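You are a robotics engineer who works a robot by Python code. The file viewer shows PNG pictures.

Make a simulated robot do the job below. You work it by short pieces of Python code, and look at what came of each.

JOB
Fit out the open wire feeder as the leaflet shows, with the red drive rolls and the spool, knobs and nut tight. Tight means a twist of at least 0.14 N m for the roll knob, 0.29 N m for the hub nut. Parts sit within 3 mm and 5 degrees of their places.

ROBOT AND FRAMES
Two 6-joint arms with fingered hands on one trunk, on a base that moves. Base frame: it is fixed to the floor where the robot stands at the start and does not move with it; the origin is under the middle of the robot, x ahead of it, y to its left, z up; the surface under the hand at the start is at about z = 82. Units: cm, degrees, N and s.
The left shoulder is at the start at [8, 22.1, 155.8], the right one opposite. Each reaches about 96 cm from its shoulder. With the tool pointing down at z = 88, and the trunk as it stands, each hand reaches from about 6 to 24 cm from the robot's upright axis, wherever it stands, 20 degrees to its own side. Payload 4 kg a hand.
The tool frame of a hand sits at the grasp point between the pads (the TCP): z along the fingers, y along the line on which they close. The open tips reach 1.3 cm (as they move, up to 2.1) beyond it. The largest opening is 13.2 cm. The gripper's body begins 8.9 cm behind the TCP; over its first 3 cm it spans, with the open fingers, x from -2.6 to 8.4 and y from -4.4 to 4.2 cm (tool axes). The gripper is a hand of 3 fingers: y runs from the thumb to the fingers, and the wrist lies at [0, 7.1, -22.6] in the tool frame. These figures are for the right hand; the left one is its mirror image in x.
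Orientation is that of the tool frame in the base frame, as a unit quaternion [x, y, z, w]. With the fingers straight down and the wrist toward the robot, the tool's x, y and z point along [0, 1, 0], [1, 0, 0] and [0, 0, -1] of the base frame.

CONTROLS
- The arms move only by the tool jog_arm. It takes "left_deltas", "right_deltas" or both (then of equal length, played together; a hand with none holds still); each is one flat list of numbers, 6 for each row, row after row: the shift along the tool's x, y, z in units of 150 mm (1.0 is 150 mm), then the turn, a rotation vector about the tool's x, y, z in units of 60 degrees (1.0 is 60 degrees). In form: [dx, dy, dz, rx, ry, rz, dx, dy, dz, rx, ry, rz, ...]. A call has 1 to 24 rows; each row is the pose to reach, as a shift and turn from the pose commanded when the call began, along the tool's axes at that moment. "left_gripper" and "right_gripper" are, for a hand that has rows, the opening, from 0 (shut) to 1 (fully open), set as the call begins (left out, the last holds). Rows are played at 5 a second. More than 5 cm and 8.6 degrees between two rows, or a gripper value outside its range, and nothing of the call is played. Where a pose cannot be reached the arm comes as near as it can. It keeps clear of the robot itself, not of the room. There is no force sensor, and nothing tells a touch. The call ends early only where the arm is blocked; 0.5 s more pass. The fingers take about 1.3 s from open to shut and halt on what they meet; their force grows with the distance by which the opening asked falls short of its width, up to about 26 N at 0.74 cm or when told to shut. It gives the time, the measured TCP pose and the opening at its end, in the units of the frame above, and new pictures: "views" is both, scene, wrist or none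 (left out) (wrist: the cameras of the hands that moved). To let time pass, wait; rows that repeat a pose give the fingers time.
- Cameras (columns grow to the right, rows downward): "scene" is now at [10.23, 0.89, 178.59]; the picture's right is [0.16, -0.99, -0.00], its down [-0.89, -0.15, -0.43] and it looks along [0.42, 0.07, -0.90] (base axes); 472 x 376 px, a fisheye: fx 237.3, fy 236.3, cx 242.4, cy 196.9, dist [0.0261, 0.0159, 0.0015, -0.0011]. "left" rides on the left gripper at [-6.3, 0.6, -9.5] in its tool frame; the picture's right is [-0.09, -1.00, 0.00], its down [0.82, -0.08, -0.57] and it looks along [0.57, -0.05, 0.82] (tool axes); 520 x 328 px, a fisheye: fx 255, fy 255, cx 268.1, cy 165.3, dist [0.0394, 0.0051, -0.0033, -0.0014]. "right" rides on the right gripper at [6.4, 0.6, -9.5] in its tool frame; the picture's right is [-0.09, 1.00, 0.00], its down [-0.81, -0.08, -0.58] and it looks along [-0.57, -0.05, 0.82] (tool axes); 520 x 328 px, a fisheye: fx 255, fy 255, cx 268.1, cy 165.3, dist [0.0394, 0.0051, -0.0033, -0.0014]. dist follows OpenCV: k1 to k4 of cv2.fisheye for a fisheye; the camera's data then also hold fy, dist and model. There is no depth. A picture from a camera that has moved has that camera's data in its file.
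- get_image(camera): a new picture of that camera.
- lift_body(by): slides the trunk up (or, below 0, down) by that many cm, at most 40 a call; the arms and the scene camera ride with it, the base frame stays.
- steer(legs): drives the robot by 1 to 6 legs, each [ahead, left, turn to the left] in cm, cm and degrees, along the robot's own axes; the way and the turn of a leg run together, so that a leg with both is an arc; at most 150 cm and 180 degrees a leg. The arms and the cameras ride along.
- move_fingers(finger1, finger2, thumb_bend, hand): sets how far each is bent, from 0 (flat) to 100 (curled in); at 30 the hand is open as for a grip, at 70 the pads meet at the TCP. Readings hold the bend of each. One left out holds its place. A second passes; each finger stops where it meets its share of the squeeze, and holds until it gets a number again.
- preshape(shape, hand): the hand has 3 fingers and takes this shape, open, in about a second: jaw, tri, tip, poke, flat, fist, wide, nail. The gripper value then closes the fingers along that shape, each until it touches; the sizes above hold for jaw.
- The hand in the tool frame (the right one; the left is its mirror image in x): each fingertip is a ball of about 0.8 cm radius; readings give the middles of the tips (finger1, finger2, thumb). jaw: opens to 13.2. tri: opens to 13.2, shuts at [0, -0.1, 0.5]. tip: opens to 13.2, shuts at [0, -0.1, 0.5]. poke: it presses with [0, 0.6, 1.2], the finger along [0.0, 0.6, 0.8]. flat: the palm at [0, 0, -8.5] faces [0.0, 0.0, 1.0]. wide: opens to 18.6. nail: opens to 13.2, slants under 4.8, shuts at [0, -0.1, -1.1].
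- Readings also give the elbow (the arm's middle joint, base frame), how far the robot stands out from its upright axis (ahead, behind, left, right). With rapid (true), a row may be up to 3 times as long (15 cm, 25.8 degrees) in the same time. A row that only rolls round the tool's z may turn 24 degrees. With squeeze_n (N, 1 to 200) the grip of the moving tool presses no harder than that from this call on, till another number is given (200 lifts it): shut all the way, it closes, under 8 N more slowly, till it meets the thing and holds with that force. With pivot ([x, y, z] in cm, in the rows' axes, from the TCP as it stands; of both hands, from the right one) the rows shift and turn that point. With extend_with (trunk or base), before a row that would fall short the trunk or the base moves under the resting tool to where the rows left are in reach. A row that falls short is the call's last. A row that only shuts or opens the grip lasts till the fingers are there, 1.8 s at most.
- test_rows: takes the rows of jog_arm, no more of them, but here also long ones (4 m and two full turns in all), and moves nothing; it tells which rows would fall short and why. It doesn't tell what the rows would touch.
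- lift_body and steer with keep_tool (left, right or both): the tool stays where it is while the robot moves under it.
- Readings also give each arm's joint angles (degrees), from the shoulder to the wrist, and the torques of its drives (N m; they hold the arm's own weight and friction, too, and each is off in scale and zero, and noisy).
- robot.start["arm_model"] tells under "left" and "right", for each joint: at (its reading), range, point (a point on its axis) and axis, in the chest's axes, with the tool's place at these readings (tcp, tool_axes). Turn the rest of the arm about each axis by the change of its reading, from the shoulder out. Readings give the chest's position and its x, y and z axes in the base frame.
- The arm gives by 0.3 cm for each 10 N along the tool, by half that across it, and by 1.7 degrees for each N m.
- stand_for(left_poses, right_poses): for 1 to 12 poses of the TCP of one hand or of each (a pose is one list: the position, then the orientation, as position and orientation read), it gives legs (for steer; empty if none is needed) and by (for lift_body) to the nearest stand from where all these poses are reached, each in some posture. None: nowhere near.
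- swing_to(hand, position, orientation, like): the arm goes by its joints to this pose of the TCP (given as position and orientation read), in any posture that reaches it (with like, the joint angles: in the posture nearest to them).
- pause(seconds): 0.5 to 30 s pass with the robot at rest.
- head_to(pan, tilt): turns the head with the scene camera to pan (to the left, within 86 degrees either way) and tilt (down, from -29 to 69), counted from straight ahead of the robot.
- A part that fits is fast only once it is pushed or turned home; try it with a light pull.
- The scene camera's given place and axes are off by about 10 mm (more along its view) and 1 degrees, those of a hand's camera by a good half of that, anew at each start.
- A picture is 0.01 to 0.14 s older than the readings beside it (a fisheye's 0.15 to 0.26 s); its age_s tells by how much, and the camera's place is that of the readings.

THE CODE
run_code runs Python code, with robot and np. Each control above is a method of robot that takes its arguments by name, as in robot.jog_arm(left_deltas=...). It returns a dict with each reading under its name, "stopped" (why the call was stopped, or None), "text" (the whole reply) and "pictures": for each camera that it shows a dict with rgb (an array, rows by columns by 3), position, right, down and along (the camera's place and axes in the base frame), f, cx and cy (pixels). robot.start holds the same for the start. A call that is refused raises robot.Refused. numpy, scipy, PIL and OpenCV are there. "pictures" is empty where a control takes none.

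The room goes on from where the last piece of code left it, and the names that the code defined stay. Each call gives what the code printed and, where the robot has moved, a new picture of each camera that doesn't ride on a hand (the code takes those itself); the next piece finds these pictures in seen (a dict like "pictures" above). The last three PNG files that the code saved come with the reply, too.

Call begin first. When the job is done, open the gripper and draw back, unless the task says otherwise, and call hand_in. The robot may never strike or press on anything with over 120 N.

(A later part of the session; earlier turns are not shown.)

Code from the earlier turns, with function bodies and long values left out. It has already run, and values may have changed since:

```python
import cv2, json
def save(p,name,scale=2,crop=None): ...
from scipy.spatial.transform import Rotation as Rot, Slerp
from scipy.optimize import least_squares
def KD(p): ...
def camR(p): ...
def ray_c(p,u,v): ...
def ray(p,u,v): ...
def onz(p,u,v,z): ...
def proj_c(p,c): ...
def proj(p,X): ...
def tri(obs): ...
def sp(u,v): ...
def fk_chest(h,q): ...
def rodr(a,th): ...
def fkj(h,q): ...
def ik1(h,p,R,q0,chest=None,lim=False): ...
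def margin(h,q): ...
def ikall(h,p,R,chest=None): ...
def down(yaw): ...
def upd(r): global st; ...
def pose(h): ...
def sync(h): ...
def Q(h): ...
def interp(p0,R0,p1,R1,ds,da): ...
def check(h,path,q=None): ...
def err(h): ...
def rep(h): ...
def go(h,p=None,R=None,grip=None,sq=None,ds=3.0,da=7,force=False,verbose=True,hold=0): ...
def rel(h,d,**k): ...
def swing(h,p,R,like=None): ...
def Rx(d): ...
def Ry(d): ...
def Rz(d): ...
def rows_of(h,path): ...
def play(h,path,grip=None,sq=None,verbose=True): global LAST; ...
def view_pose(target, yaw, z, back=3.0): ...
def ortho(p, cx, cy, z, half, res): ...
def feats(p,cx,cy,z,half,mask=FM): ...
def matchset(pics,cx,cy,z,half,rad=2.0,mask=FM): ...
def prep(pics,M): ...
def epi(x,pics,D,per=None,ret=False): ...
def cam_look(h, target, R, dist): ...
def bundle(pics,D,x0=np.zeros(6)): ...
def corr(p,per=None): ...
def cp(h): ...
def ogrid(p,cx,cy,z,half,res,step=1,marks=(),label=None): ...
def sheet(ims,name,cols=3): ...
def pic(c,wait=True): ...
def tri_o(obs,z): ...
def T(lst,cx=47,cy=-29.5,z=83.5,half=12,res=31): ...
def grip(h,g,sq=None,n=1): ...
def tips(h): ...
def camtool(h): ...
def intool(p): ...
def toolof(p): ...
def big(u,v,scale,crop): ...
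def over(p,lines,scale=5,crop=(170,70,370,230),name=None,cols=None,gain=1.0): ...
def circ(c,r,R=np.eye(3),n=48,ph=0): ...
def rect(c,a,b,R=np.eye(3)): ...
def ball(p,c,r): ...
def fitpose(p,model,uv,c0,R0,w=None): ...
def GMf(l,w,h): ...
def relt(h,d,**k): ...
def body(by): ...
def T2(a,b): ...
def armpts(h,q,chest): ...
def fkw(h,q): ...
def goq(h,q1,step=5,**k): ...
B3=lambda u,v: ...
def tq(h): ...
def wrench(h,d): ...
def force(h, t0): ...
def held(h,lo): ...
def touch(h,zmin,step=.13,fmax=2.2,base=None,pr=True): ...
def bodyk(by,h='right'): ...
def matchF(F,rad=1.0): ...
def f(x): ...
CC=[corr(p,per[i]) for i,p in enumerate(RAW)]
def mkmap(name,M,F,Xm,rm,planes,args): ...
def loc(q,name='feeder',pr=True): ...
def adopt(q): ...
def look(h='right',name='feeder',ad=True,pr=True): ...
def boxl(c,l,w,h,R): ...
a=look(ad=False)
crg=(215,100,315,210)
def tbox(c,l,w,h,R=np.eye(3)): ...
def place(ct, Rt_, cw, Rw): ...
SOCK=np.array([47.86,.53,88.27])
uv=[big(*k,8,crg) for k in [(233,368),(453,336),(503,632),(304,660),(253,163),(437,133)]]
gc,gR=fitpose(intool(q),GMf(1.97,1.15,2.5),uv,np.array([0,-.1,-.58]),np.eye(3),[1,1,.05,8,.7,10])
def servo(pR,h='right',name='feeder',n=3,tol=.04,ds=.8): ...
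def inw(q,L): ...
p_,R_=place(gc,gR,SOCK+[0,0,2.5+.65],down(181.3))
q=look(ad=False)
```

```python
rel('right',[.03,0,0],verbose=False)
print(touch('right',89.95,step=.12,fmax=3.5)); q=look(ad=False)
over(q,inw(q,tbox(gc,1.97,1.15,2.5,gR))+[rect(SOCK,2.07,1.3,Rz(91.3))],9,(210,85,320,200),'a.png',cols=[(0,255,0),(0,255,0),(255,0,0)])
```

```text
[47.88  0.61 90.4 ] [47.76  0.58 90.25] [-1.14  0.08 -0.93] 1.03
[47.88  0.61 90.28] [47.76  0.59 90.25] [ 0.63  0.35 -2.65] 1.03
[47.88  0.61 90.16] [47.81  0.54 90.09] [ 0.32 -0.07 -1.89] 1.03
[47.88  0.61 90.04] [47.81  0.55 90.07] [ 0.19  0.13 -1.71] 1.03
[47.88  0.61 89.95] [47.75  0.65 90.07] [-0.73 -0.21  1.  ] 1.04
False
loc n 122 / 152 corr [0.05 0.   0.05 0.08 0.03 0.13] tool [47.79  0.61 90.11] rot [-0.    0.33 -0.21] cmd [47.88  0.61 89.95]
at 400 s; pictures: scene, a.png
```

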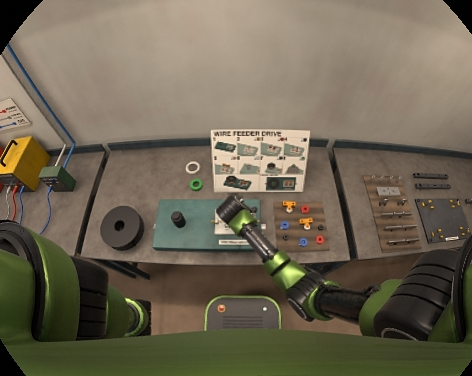

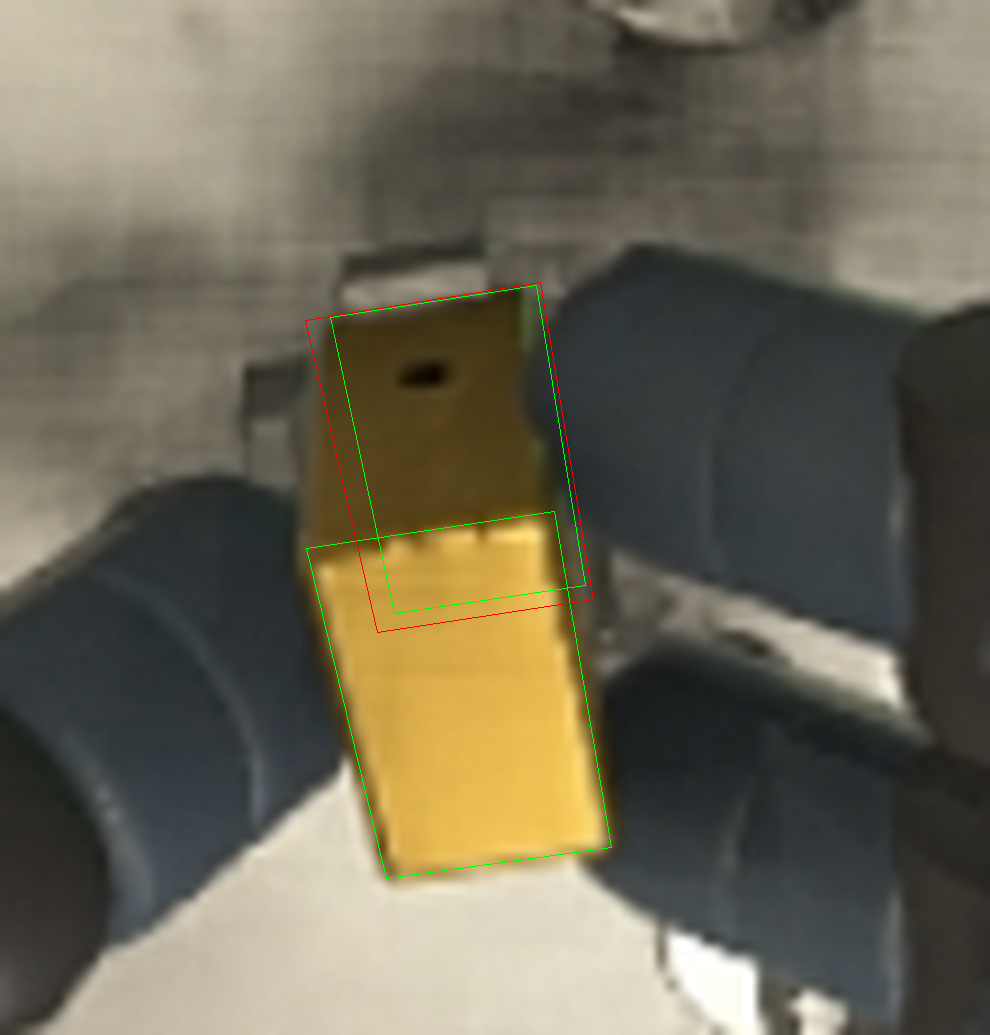

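```python
rel('right',[-.05,0,.13],verbose=False)
grip('right',.17,n=2)
rel('right',[0,0,4],ds=1); a=look()
go('right',[45,0,95],down(110)); b=look()
GB=boxl(SOCK+[0,0,2.5],1.97,1.15,2.5,Rz(91.3))
def around(q,c,w=50,h=45):
    u,v=proj(q,c)[0]; u=int(round(u)); v=int(round(v)); return (u-w,v-h,u+w,v+h)
sheet([over(k,GB,8,around(k,SOCK+[0,0,1])) for k in (a,b)],'a.png')
```

```text
r p [47.6   0.63 94.02] yaw 177.3 err [-0.23  0.02 -0.06] [-0.16  0.32 -0.31] w 2.42 q [ -38    7    0   88  -25  -67 -135] t 403.0
loc n 121 / 138 corr [-0.08  0.01  0.04  0.02  0.08 -0.03] tool [47.72  0.52 94.06] rot [-0.04  0.45 -0.18] cmd [47.83  0.61 94.08]
r p [45.01 -0.03 95.  ] yaw 110.3 err [ 0.01 -0.03  0.  ] [-0.17 -0.38  0.28] w 2.42 q [ -43   14    0   80  -39 -107  -74] t 405.9
loc n 133 / 181 corr [-0.14  0.06  0.08 -0.01  0.02 -0.03] tool [45.06  0.09 95.  ] rot [-0.28 -0.35  0.27] cmd [45.  0. 95.]
at 406 s; pictures: scene, a.png
```

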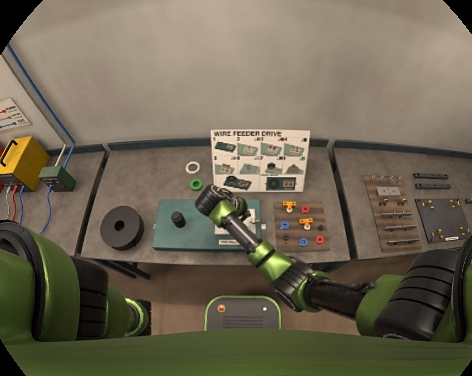

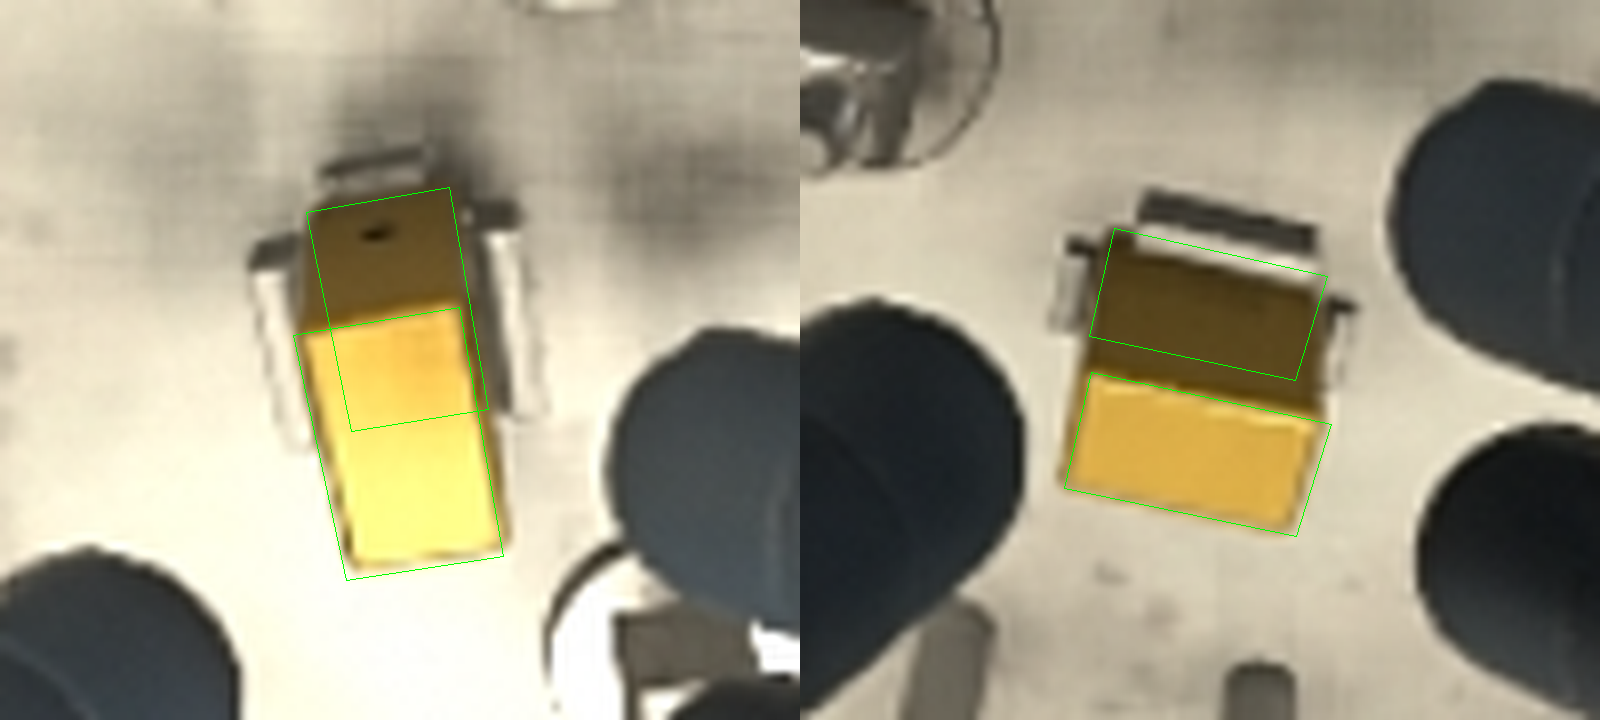

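```python
SH={'R':np.array([46.04,-3.02]),'L':np.array([45.88,3.98])}
def shaftl(c,yaw=1.3):
    return [circ([*c,88.57],1.15),rect([*c,88.57],1.2,1.2,Rz(yaw)),rect([*c,89.6],1.2,1.2,Rz(yaw)),circ([*c,90.6],.28)]
for nm,k in (('a.png','R'),('b.png','L')):
    sheet([over(CC[i],shaftl(SH[k]),8,around(CC[i],[*SH[k],89.3],26,30)) for i in (2,3,4,16,22,23,24,25)],nm,4)
```

```text
at 406 s; pictures: a.png, b.png
```

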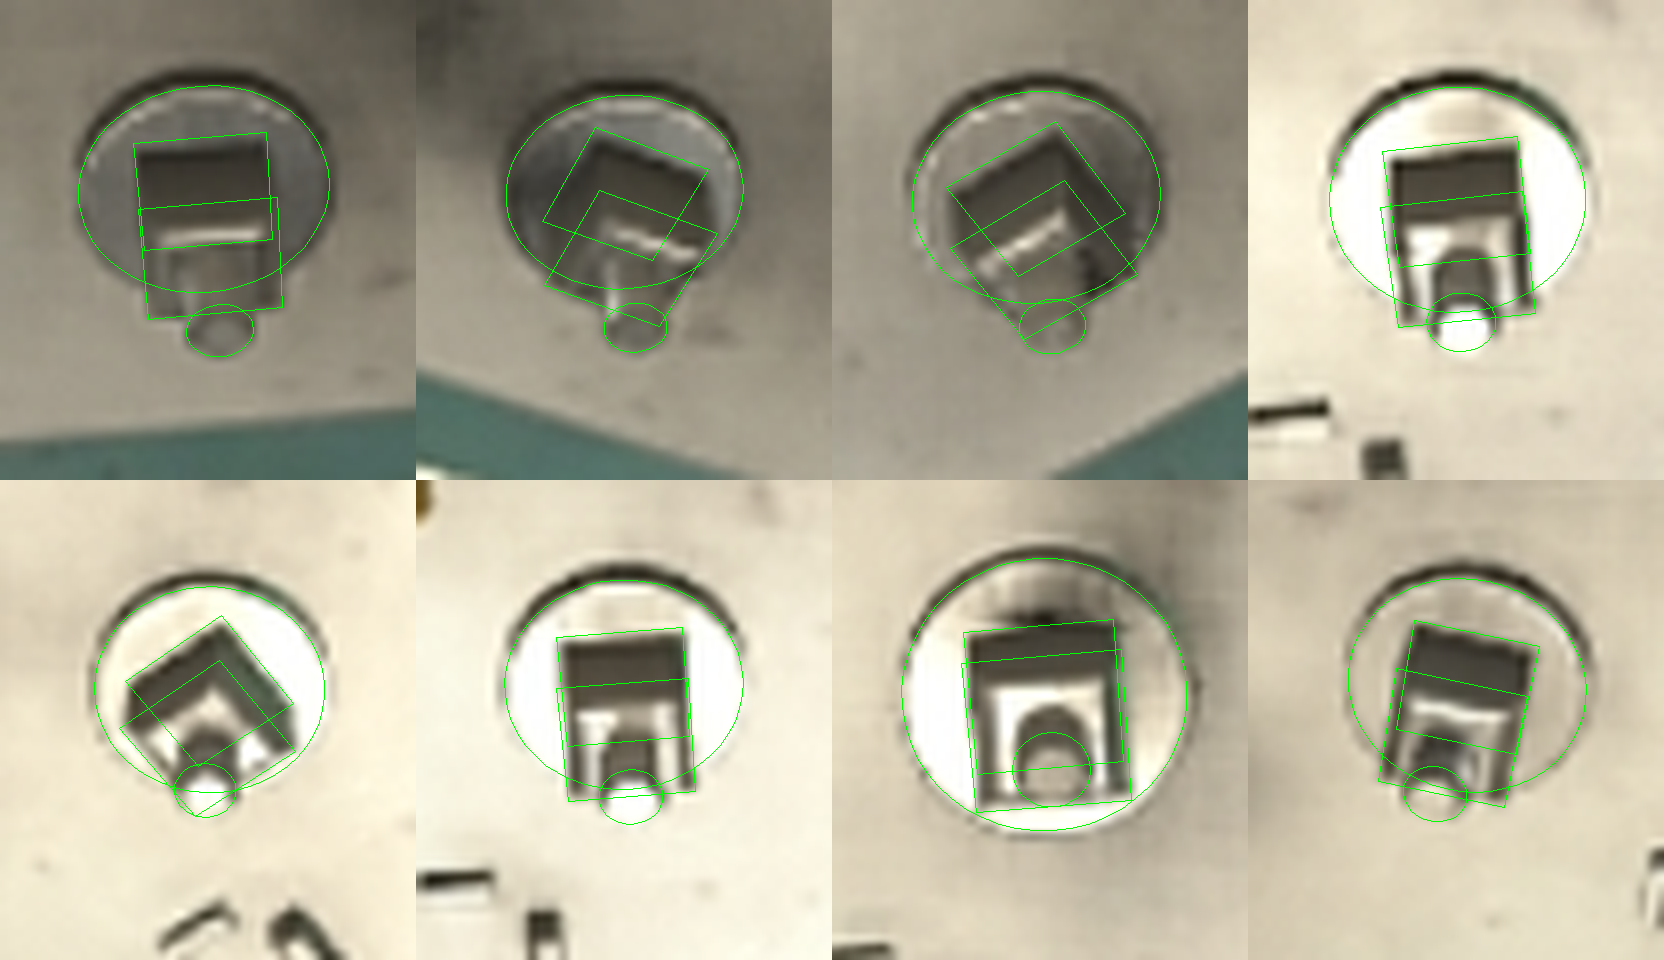

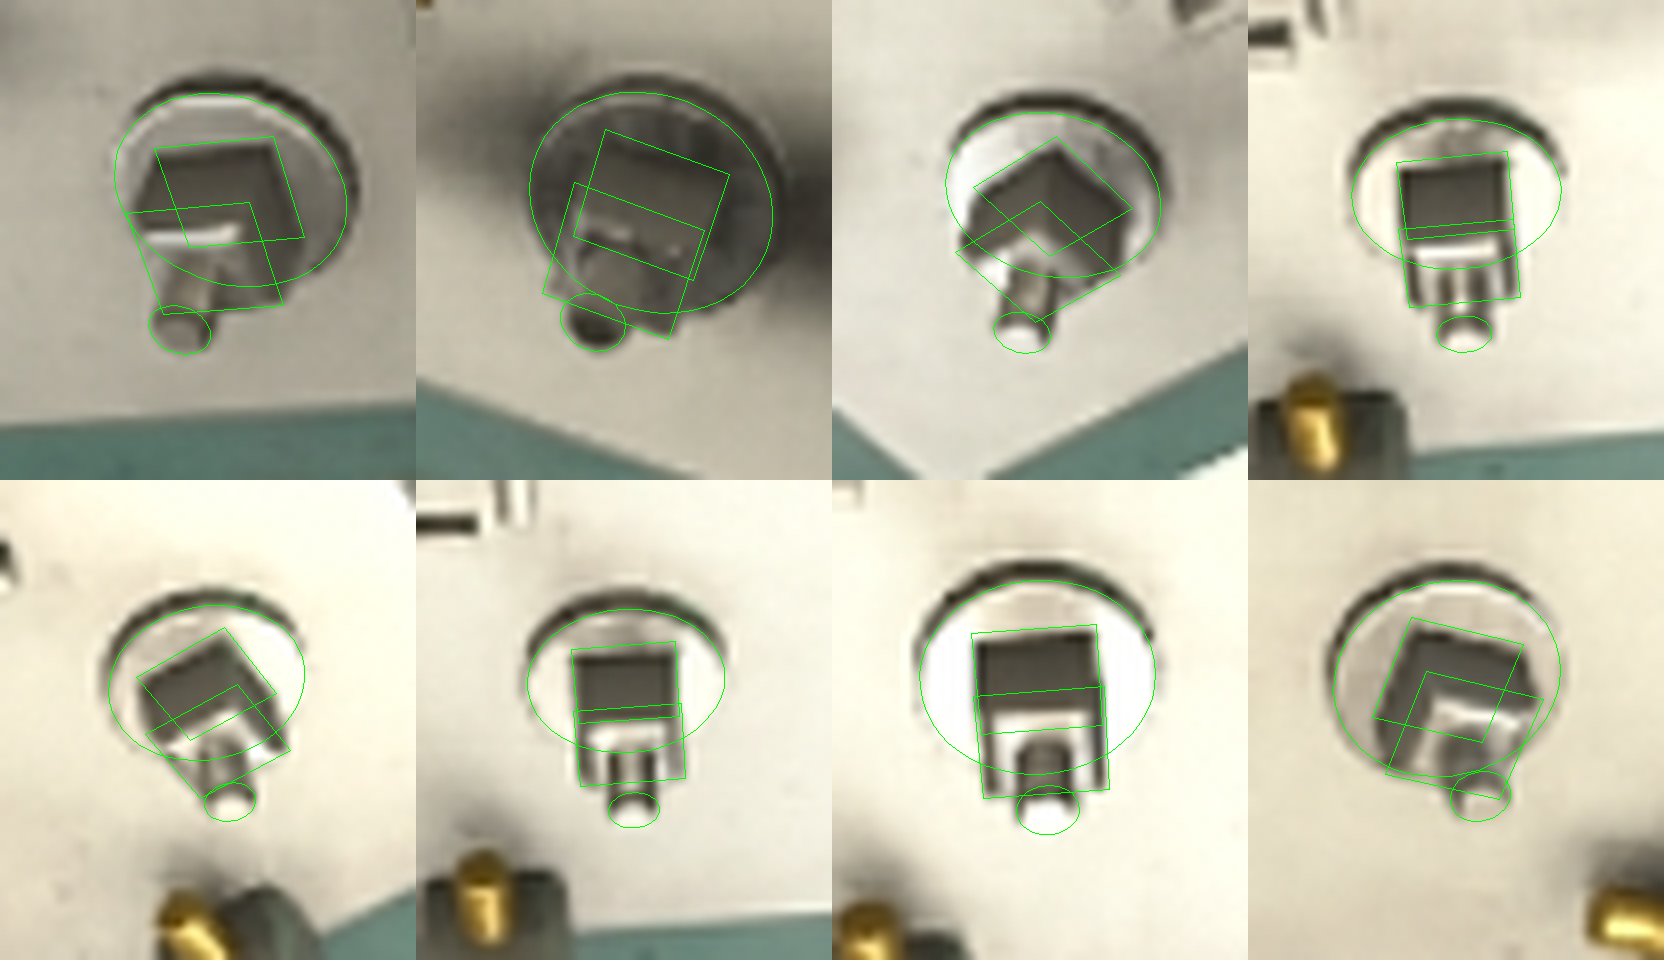

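```python
go('right',[44,-15,97],down(110),grip=.38)
go('right',[41.74,-36.14,93],down(90))
go('right',[41.74,-36.14,88],down(83)); q=look(name='board')
sheet([ogrid(k,41.74,-36.14,84.1,2.2,110,step=.5) for k in (q,CC[9],CC[10],CC[11])]+[ogrid(k,56.46,-31.04,84.1,2.2,110,step=.5) for k in (CC[8],CC[9],CC[10],CC[11])],'a.png',4)
```

```text
r p [ 43.89 -14.97  96.86] yaw 109.8 err [-0.11  0.03 -0.14] [ 0.4  -0.28 -0.19] w 5.08 q [ -27   -1    0  101  -40 -102  -91] t 408.0
r p [ 41.65 -36.13  92.92] yaw 90.1 err [-0.09  0.01 -0.08] [0.23 0.34 0.11] w 5.08 q [  6  -6   0 101 -39 -90 -98] t 410.1
r p [ 41.67 -36.3   87.91] yaw 82.7 err [-0.07 -0.16 -0.09] [ 0.22 -0.13 -0.34] w 5.08 q [  6  -4   0  90 -40 -88 -86] t 410.9
loc n 14 / 14 corr [ 0.05 -0.01 -0.01  0.03  0.02 -0.05] tool [ 41.69 -36.1   87.97] rot [ 0.16 -0.16 -0.28] cmd [ 41.74 -36.14  88.  ]
at 411 s; pictures: scene, a.png
```

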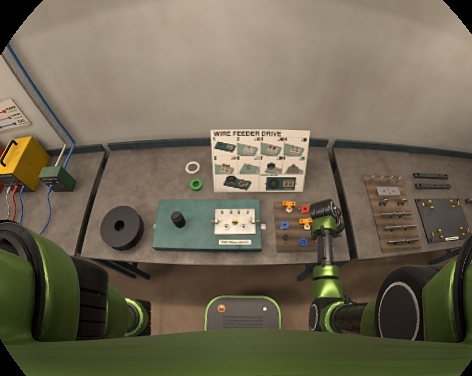

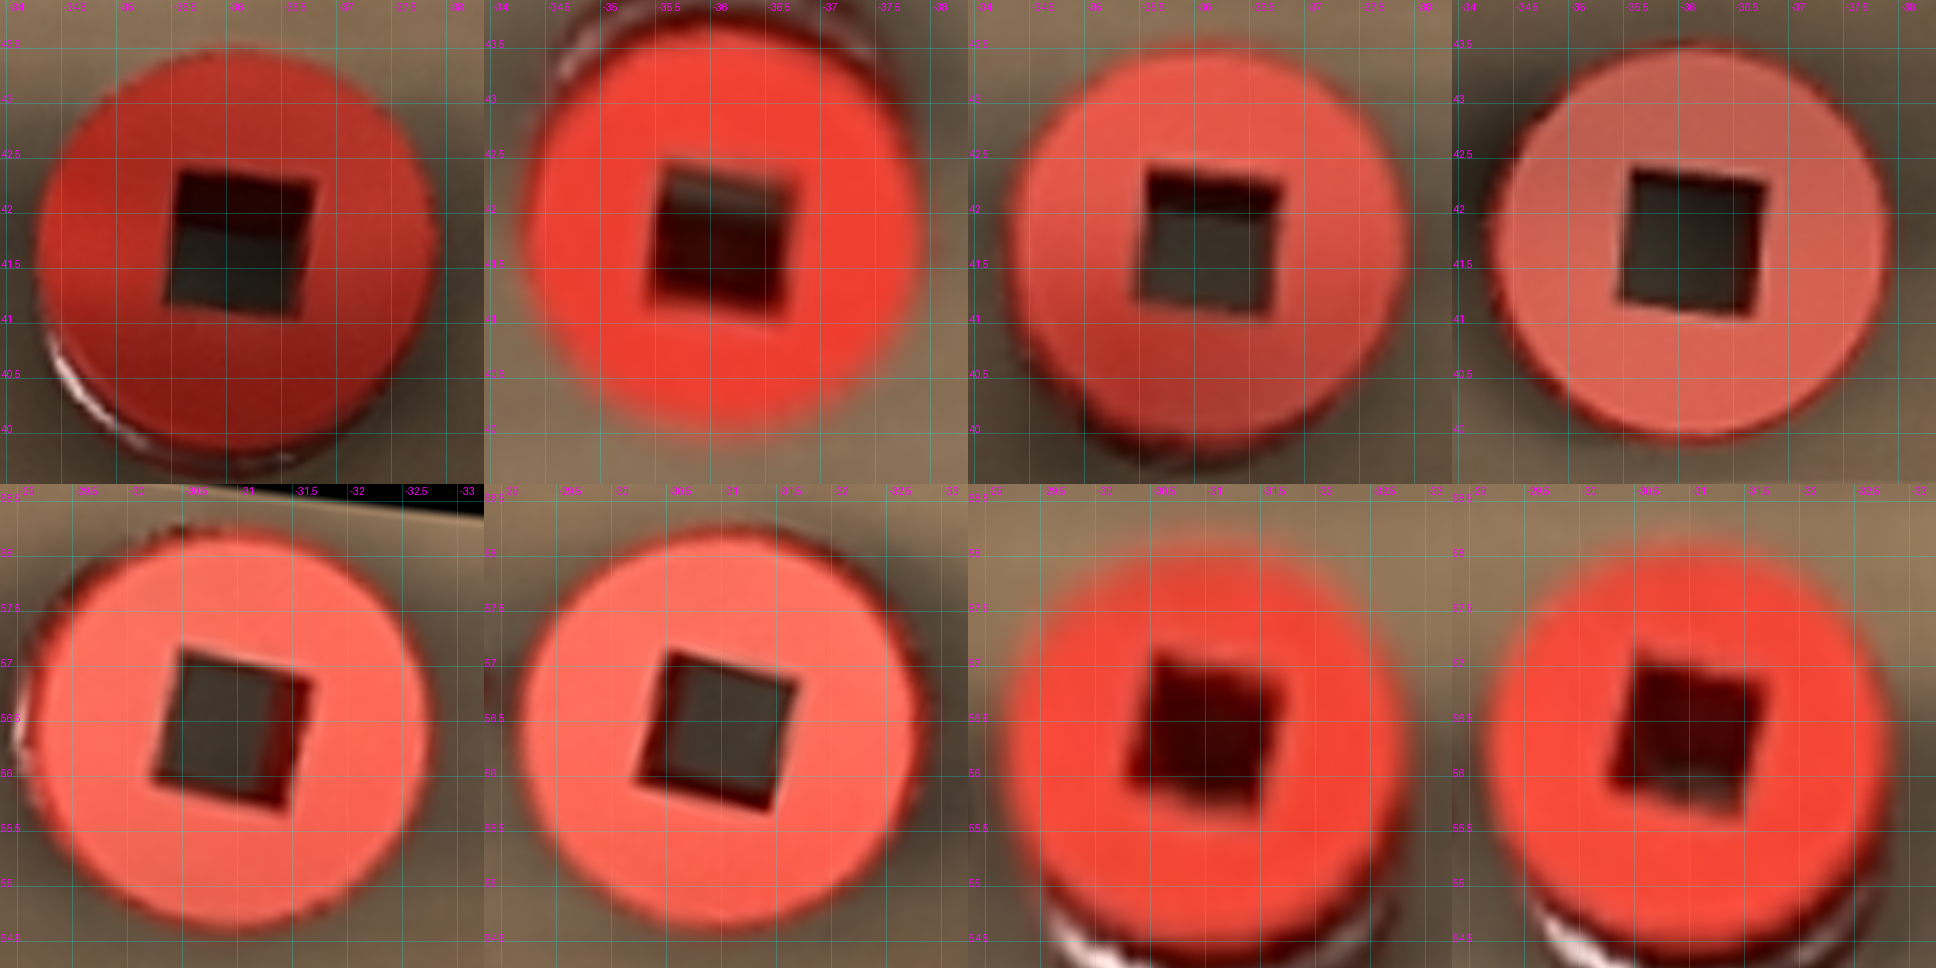

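```python
RA=np.array([41.72,-36.12])
go('right',[*RA,84.6],down(84)@Rx(-1.5),ds=1); tips('right')
print(touch('right',83.95,step=.1,fmax=2.8))
a=look(name='board',ad=False)
def rolll(c,R): return [circ(c,1.8,R),rect(c,1.25,1.25,R)]
over(a,rolll([*RA,84.08],Rz(-6)),6,(170,80,370,230),'a.png')
```

```text
r p [ 41.44 -36.05  84.59] yaw 84.3 err [-0.28  0.07 -0.01] [0.01 0.3  0.27] w 5.08 q [  6  -4   0  84 -39 -82 -85] t 412.7
w 5.08 jaw [55.0, 55.0, 54.0] [[1.21, 3.27, 0.48], [-1.24, 3.36, 0.43], [-0.01, -3.4, 0.4]]
[ 41.72 -36.12  84.5 ] [ 41.58 -36.25  84.33] [-0.4   0.39  2.26] 5.08
[ 41.72 -36.12  84.4 ] [ 41.53 -36.05  84.24] [-0.43  0.53  2.68] 5.08
[ 41.72 -36.12  84.3 ] [ 41.54 -36.07  84.22] [-0.18  0.04  5.04] 5.09
True
loc n 9 / 9 corr [-0.05  0.03  0.    0.06  0.02  0.03] tool [ 41.56 -36.01  84.3 ] rot [-0.23  0.28  0.22] cmd [ 41.72 -36.12  84.3 ]
at 415 s; pictures: scene, a.png
```

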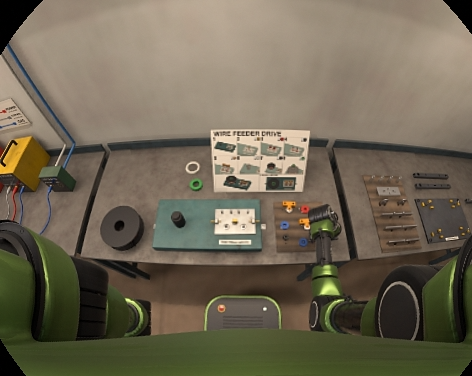

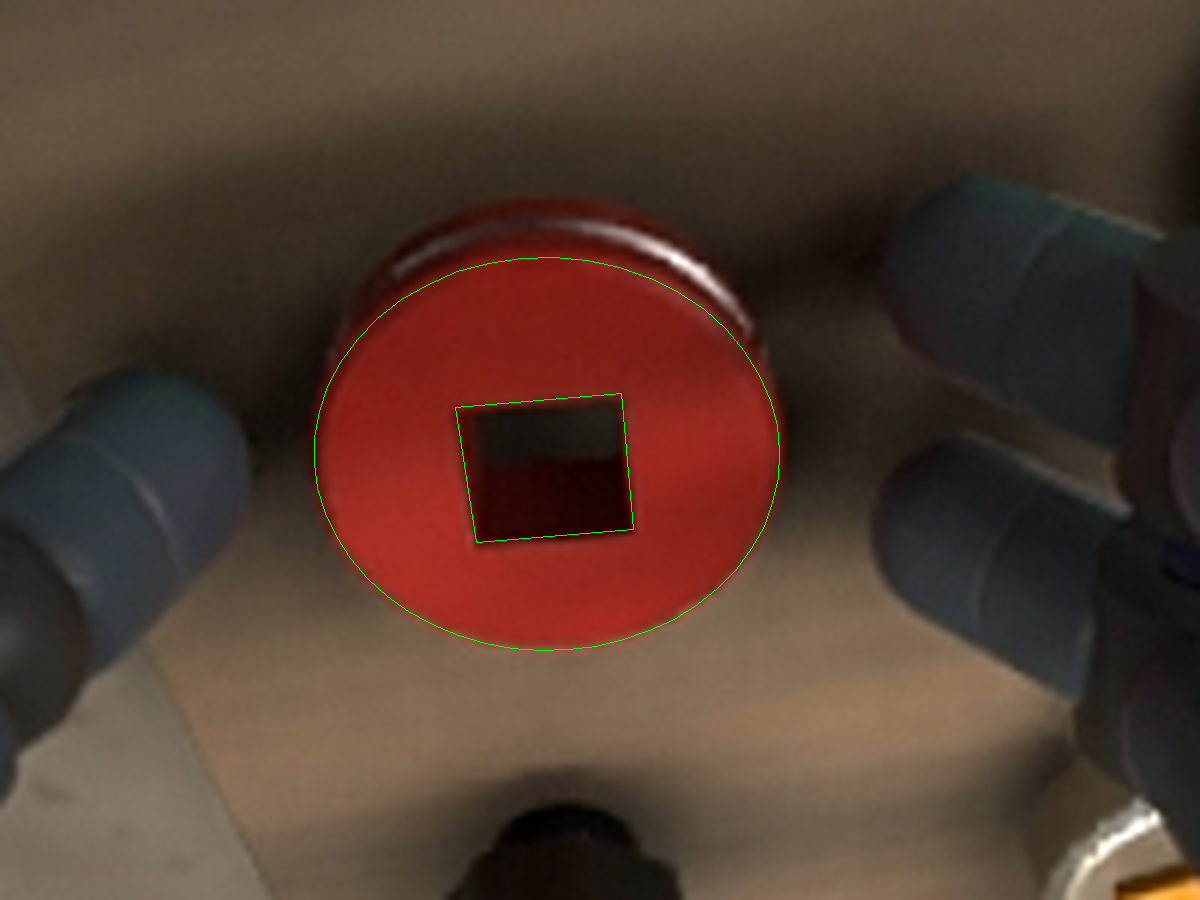

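```python
rel('right',[.13,-.25,.2],verbose=False); rel('right',[0,0,-.17])
grip('right',2.8/13.2,sq=6,n=4); tips('right'); a=look(name='board',ad=False)
rel('right',[0,0,.6],ds=.3); b=look(name='board',ad=False); tips('right')
upd(robot.pause(seconds=2)); rel('right',[0,0,1.2],ds=.6);c_=look(name='board'); tips('right')
crr=(200,95,340,210)
sheet([over(intool(k),rolll([0,.15,.2],np.eye(3)),4.5,crr) for k in (a,b,c_)],'a.png')
```

```text
r p [ 41.7  -36.33  84.4 ] yaw 84.3 err [-0.15  0.04  0.07] [-0.22  0.32  0.27] w 5.17 q [  7  -3   0  83 -39 -82 -85] t 416.3
w 3.25 jaw [61.0, 61.0, 60.0] [[1.14, 2.47, 0.52], [-1.21, 2.4, 0.5], [-0.03, -2.4, 0.38]]
loc n 12 / 13 corr [-0.06 -0.    0.08  0.    0.01  0.06] tool [ 41.67 -36.24  84.29] rot [-0.18  0.27  0.22] cmd [ 41.85 -36.37  84.33]
r p [ 41.84 -36.38  84.83] yaw 84.3 err [-0.01 -0.01 -0.1 ] [-0.1   0.42  0.27] w 3.25 q [  7  -3   0  84 -39 -82 -85] t 419.1
loc n 14 / 14 corr [ 0.07  0.16 -0.06  0.04 -0.01  0.06] tool [ 41.72 -36.3   84.83] rot [-0.04  0.23  0.23] cmd [ 41.85 -36.37  84.93]
w 3.23 jaw [61.0, 61.0, 60.0] [[1.14, 2.37, 0.53], [-1.21, 2.39, 0.5], [0.06, -2.4, 0.34]]
r p [ 41.7  -36.49  85.94] yaw 84.3 err [-0.15 -0.12 -0.19] [-0.1   0.42  0.27] w 3.17 q [  7  -4   0  87 -39 -84 -87] t 422.4
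loc n 14 / 15 corr [-0.07  0.07  0.08  0.06 -0.05 -0.03] tool [ 41.69 -36.36  85.95] rot [0.02 0.28 0.25] cmd [ 41.85 -36.37  86.13]
w 3.17 jaw [61.0, 61.0, 60.0] [[1.22, 2.32, 0.47], [-1.22, 2.34, 0.53], [0.06, -2.4, 0.34]]
at 423 s; pictures: scene, a.png
```

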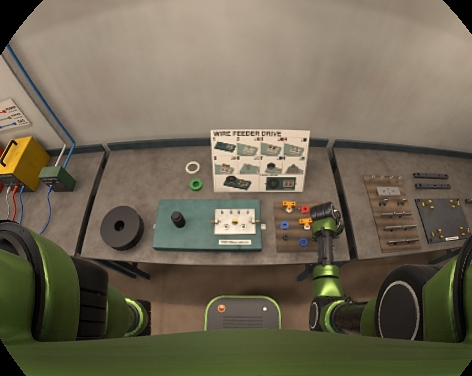

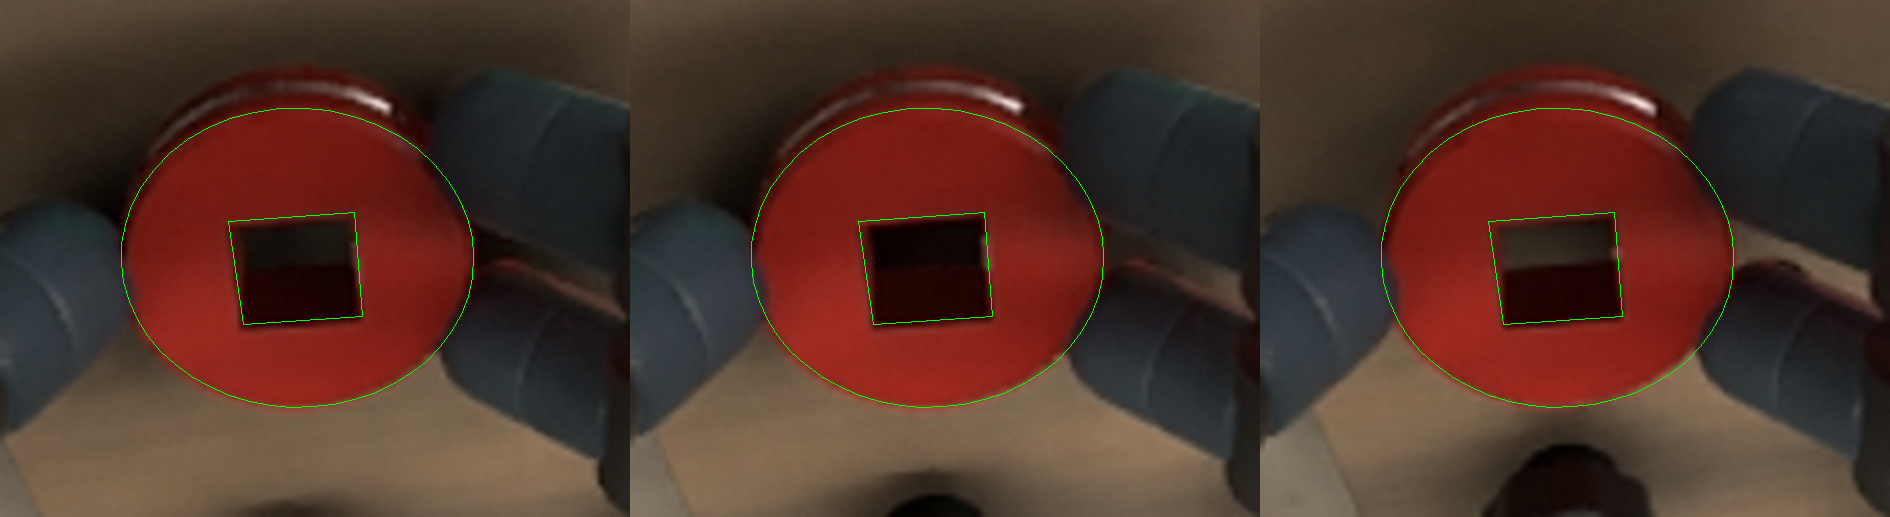

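```python
def subpix_edges(p,pts,nrm,chan,sign,rng=2.5):
    im=chan(p['rgb'].astype(np.float32)).astype(np.float32); s=np.arange(-rng,rng+.01,.25); out=[]
    for a,n in zip(pts,nrm):
        xy=(a+s[:,None]*n).astype(np.float32)
        v=cv2.remap(im,xy[None,:,0],xy[None,:,1],cv2.INTER_CUBIC)[0]
        g=np.gradient(v)*4; g=np.abs(g) if sign==0 else g*sign; k=g.argmax()
        lo,hi=max(k-4,0),min(k+5,len(s)); w=np.maximum(g[lo:hi]-.4*g[k],0)
        out.append(((s[lo:hi]*w).sum()/max(w.sum(),1e-9),g[k]))
    return np.array(out)
def edgefit(p,curves,c0,R0,w,iters=4,pr=True,ming=4):
    # curves: list of (pts3d in object frame, chan, sign); normal = left of travel direction in image
    x=np.zeros(6)
    def tf(x,L): return L@(Rot.from_rotvec(np.radians(x[3:])).as_matrix()@R0).T+c0+x[:3]
    for it in range(iters):
        Ps=[];Ts=[];Ns=[]
        for L,chan,sign in curves:
            uv=proj(p,tf(x,L)); t=np.gradient(uv,axis=0); t/=np.linalg.norm(t,axis=1)[:,None]; n=np.c_[t[:,1],-t[:,0]]
            if sign!=0:
                cen=proj(p,tf(x,np.array([[0,0,L[0,2]]])))[0]; n*=np.sign(((uv-cen)*n).sum(1))[:,None]
            e=subpix_edges(p,uv,n,chan,sign,4 if it==0 else 2.2); ok=e[:,1]>ming
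            Ps.append(L[ok]); Ts.append((uv+e[:,:1]*n)[ok]); Ns.append(n[ok])
        Ps=np.vstack(Ps);Ts=np.vstack(Ts);Ns=np.vstack(Ns)
        def f(x):
            r=((proj(p,tf(x,Ps))-Ts)*Ns).sum(1)
            return np.r_[np.sign(r)*np.sqrt(np.log1p((r/.4)**2)),x/np.array(w)]
        x=least_squares(f,x).x
    r=((proj(p,tf(x,Ps))-Ts)*Ns).sum(1)
    R=Rot.from_rotvec(np.radians(x[3:])).as_matrix()@R0
    if pr: print('edgefit c',np.round(c0+x[:3],3).tolist(),'rot',np.degrees(Rot.from_matrix(R).as_rotvec()),'n',len(r),'med',np.round(np.median(np.abs(r)),2))
    return c0+x[:3],R
chR=lambda a:a[...,0]
chRed=lambda a:a[...,0]-(a[...,1]+a[...,2])/2
def arc(r,a0,a1,z=0,n=20):
    a=np.radians(np.linspace(a0,a1,n)); return np.c_[r*np.cos(a),r*np.sin(a),np.full(n,z)]
def seg(a,b,n=10,t0=.15): return np.array(a)+np.linspace(t0,1-t0,n)[:,None]*(np.array(b)-np.array(a))
def sqseg(h,z=0):
    c=[[h,h,z],[h,-h,z],[-h,-h,z],[-h,h,z]]; return [seg(c[i],c[(i+1)%4]) for i in range(4)]
ROLLC=[(L,chRed,1) for L in sqseg(.625)]+[(arc(1.8,135,235,n=30),chRed,-1),(arc(1.8,80,100,n=6),chRed,-1),(arc(1.8,-78,-62,n=6),chRed,-1),(arc(1.8,-45,40,1.2,n=20),chRed,-1)]
def fitroll(k,c0=np.array([0,.15,.2]),R0=np.eye(3)): return edgefit(intool(k),ROLLC,c0,R0,[.3,.3,.1,1.5,1.5,10])
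upd(robot.pause(seconds=3)); rel('right',[0,0,1],ds=1); rel('right',[0,0,-1],ds=1); d_=look(name='board'); tips('right')
for k in (a,b,c_,d_): rc,rR=fitroll(k)
```

```text
r p [ 41.67 -36.34  87.04] yaw 84.3 err [-0.02  0.02  0.09] [-0.12  0.14  0.03] w 3.16 q [  7  -4   0  89 -39 -85 -88] t 426.5
r p [ 41.7  -36.38  85.99] yaw 84.3 err [ 0.01 -0.02  0.04] [-0.12  0.14  0.03] w 3.16 q [  7  -4   0  87 -39 -84 -87] t 427.1
loc n 14 / 14 corr [-0.01  0.03 -0.01 -0.02  0.07  0.07] tool [ 41.66 -36.27  85.95] rot [-0.07 -0.06 -0.06] cmd [ 41.69 -36.36  85.95]
w 3.16 jaw [61.0, 61.0, 60.0] [[1.22, 2.32, 0.47], [-1.22, 2.34, 0.53], [-0.05, -2.45, 0.43]]
edgefit c [-0.08, 0.132, 0.251] rot [2.12 1.01 2.09] n 102 med 0.17
edgefit c [-0.067, 0.142, 0.231] rot [2.18 1.09 0.79] n 102 med 0.16
edgefit c [-0.083, 0.143, 0.27] rot [2.31 1.37 1.13] n 102 med 0.27
edgefit c [-0.07, 0.109, 0.262] rot [1.68 0.96 1.07] n 102 med 0.19
at 428 s; pictures: scene
```

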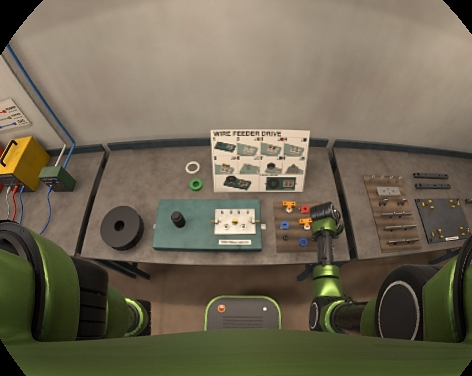

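```python
rel('right',[0,0,3],ds=.8); held('right',3.0)
go('right',[42,-22,93.5],down(120),ds=1.3,da=3.5); held('right',3.0)
go('right',[43,-10,94],down(160),ds=1.3,da=3.5); held('right',3.0)
p_,R_=place(rc,rR,[*SH['L'],93.8],down(181.3)); go('right',p_,R_,ds=1.3,da=3.5); held('right',3.0)
q=look(); rc,rR=fitroll(q,rc,rR)
q=servo(place(rc,rR,[*SH['L'],92.2],down(181.3)),n=1); rc,rR=fitroll(q,rc,rR)
over(q,inw(q,rolll(rc,rR))+shaftl(SH['L']),7,crr,'a.png',cols=[(0,255,0)]*2+[(0,255,255)]*4)
```

```text
r p [ 41.71 -36.41  88.86] yaw 84.3 err [ 0.05 -0.14 -0.09] [-0.05  0.21  0.09] w 3.16 q [  7  -5   0  92 -38 -88 -90] t 428.8
r p [ 42.08 -22.06  93.61] yaw 119.8 err [ 0.08 -0.06  0.11] [ 0.17 -0.19 -0.2 ] w 3.16 q [ -18   -9    0  105  -39  -86 -103] t 431.8
r p [ 43.01 -10.09  94.08] yaw 159.8 err [ 0.01 -0.09  0.08] [ 0.29 -0.22 -0.2 ] w 3.16 q [ -32   -7    0  103  -32  -72 -124] t 434.7
r p [46.19  3.72 94.07] yaw 182.6 err [ 0.19 -0.19  0.01] [ 0.12 -0.32  0.22] w 3.16 q [ -42    7    0   88  -25  -65 -135] t 437.3
loc n 107 / 130 corr [ 0.02 -0.11 -0.01 -0.    0.07  0.05] tool [46.23  3.73 94.05] rot [ 0.11 -0.2   0.15] cmd [46.    3.91 94.06]
edgefit c [-0.067, 0.1, 0.285] rot [1.19 0.55 1.27] n 102 med 0.21
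loc n 104 / 118 corr [ 0.01 -0.17  0.1   0.   -0.01  0.04] tool [45.98  3.9  92.57] rot [-0.04  0.38 -0.08] cmd [45.99  3.92 92.48]
edgefit c [-0.06, 0.104, 0.272] rot [2.21 0.51 1.16] n 102 med 0.24
at 439 s; pictures: scene, a.png
```

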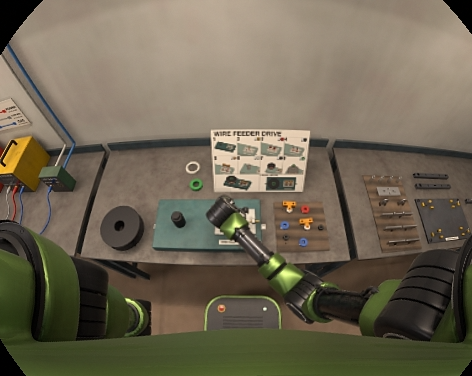

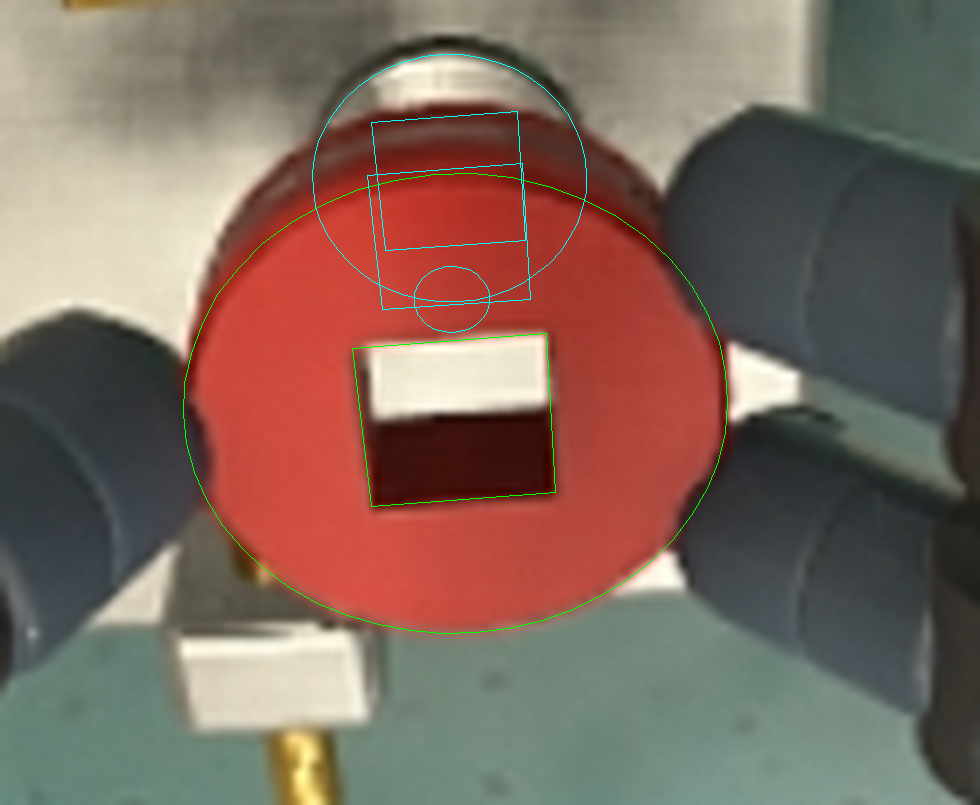

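```python
SH['L']=np.array([45.86,3.98])
rR=Rot.from_rotvec(np.radians([1.7,.5,1.2])).as_matrix()
q=servo(place(rc,rR,[*SH['L'],91.15],down(181.3)),n=2,tol=.07,ds=.5)
p_,R_=place(rc,rR,[*SH['L'],90.95],down(181.3)); go('right',p_,R_)
print(touch('right',p_[2]-.5,step=.125,fmax=4)); q=look(ad=False); fitroll(q,rc,rR)
over(q,inw(q,rolll(rc,rR))+shaftl(SH['L']),7,crr,'a.png',cols=[(0,255,0)]*2+[(0,255,255)]*4)
```

```text
loc n 89 / 107 corr [-0.03 -0.13  0.08  0.02  0.05 -0.04] tool [45.88  4.01 91.53] rot [ 0.   -0.14 -0.01] cmd [45.97  3.92 91.42]
loc n 91 / 113 corr [-0.03 -0.13  0.09  0.03  0.09  0.04] tool [45.97  3.9  91.43] rot [ 0.04 -0.19 -0.03] cmd [45.97  3.92 91.42]
r p [45.93  3.97 91.29] yaw 182.5 err [-0.04  0.05  0.07] [ 0.01 -0.25  0.01] w 3.16 q [ -43    7    0   83  -27  -61 -133] t 442.3
[45.97  3.92 91.09] [45.97  3.93 91.1 ] [-0.9  -0.4  -0.45] 3.16
[45.97  3.92 90.97] [46.14  3.9  91.01] [-1.82 -0.71  0.02] 3.16
[45.97  3.92 90.84] [46.01  3.94 90.77] [-1.87 -0.82  1.89] 3.17
[45.97  3.92 90.72] [46.03  3.91 90.79] [-1.44 -0.31  1.49] 3.17
False
loc n 90 / 125 corr [ 0.13 -0.04  0.03  0.02 -0.03 -0.03] tool [46.04  3.87 90.77] rot [-0.01 -0.18  0.  ] cmd [45.97  3.92 90.72]
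edgefit c [-0.074, 0.104, 0.296] rot [2.02 0.89 1.35] n 102 med 0.2
at 445 s; pictures: scene, a.png
```

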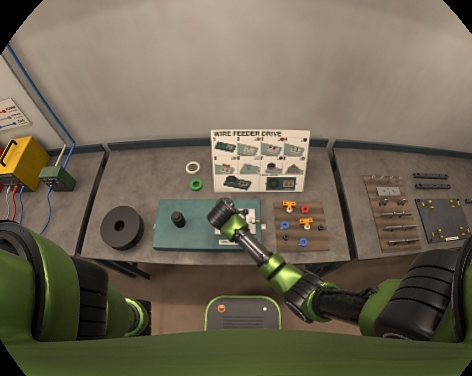

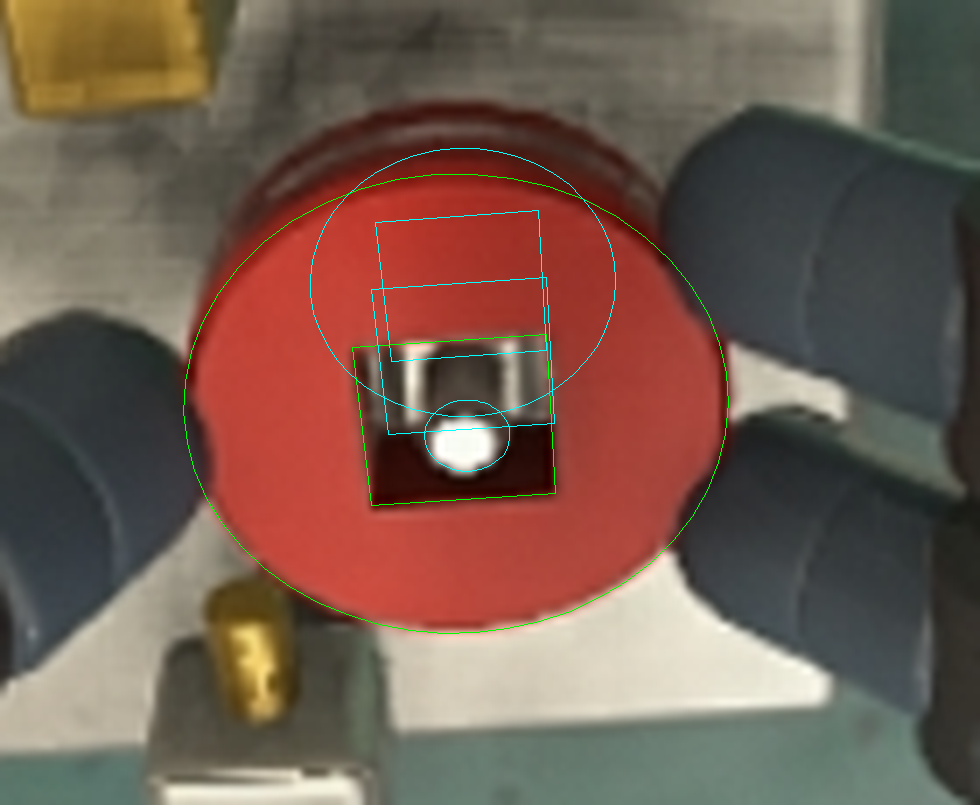

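```python
print(touch('right',89.95,step=.13,fmax=4)); q=look(ad=False); fitroll(q,rc,rR)
rel('right',[0,0,.1],verbose=False)
grip('right',4.3/13.2,n=2)
rel('right',[0,0,4],ds=1); a=look()
go('right',[45,2,95],down(120)); b=look()
sheet([over(k,rolll([*SH['L'],89.87],Rz(1.3))+[circ([*SH['L'],90.6],.28)],8,around(k,[*SH['L'],89.5])) for k in (a,b)],'a.png')
```

```text
[45.97  3.92 90.59] [46.11  3.88 90.56] [ 0.29  0.38 -0.72] 3.17
[45.97  3.92 90.46] [45.94  3.99 90.48] [-1.49 -0.4   3.38] 3.17
[45.97  3.92 90.33] [46.07  3.93 90.41] [-0.61 -0.14  0.94] 3.17
[45.97  3.92 90.2 ] [45.99  3.98 90.27] [-0.39  0.04 -0.73] 3.17
[45.97  3.92 90.07] [45.98  3.96 90.15] [-0.96 -0.3   2.51] 3.17
[45.97  3.92 89.95] [45.98  3.97 90.1 ] [1.04 0.21 2.36] 3.19
False
loc n 84 / 110 corr [ 0.01 -0.02  0.11  0.02 -0.03  0.02] tool [46.    3.92 90.08] rot [-0.04  0.29 -0.01] cmd [45.97  3.92 89.95]
edgefit c [-0.069, 0.104, 0.227] rot [1.79 1.69 0.81] n 101 med 0.22
r p [45.93  4.   94.  ] yaw 182.5 err [-0.04  0.08 -0.05] [-0.16  0.4   0.02] w 4.33 q [ -43    7    0   87  -25  -66 -135] t 452.4
loc n 113 / 140 corr [-0.02  0.02  0.   -0.01  0.11  0.09] tool [46.01  3.93 94.05] rot [-0.04  0.44  0.  ] cmd [45.97  3.92 94.05]
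r p [44.96  2.14 94.92] yaw 120.0 err [-0.04  0.14 -0.08] [-0.05 -0.25  0.02] w 4.33 q [ -46   15    0   79  -40 -103  -80] t 455.2
loc n 105 / 128 corr [ 0.   -0.01 -0.01 -0.03  0.   -0.07] tool [44.94  2.15 94.99] rot [-0.12 -0.12 -0.05] cmd [45.  2. 95.]
at 456 s; pictures: scene, a.png
```

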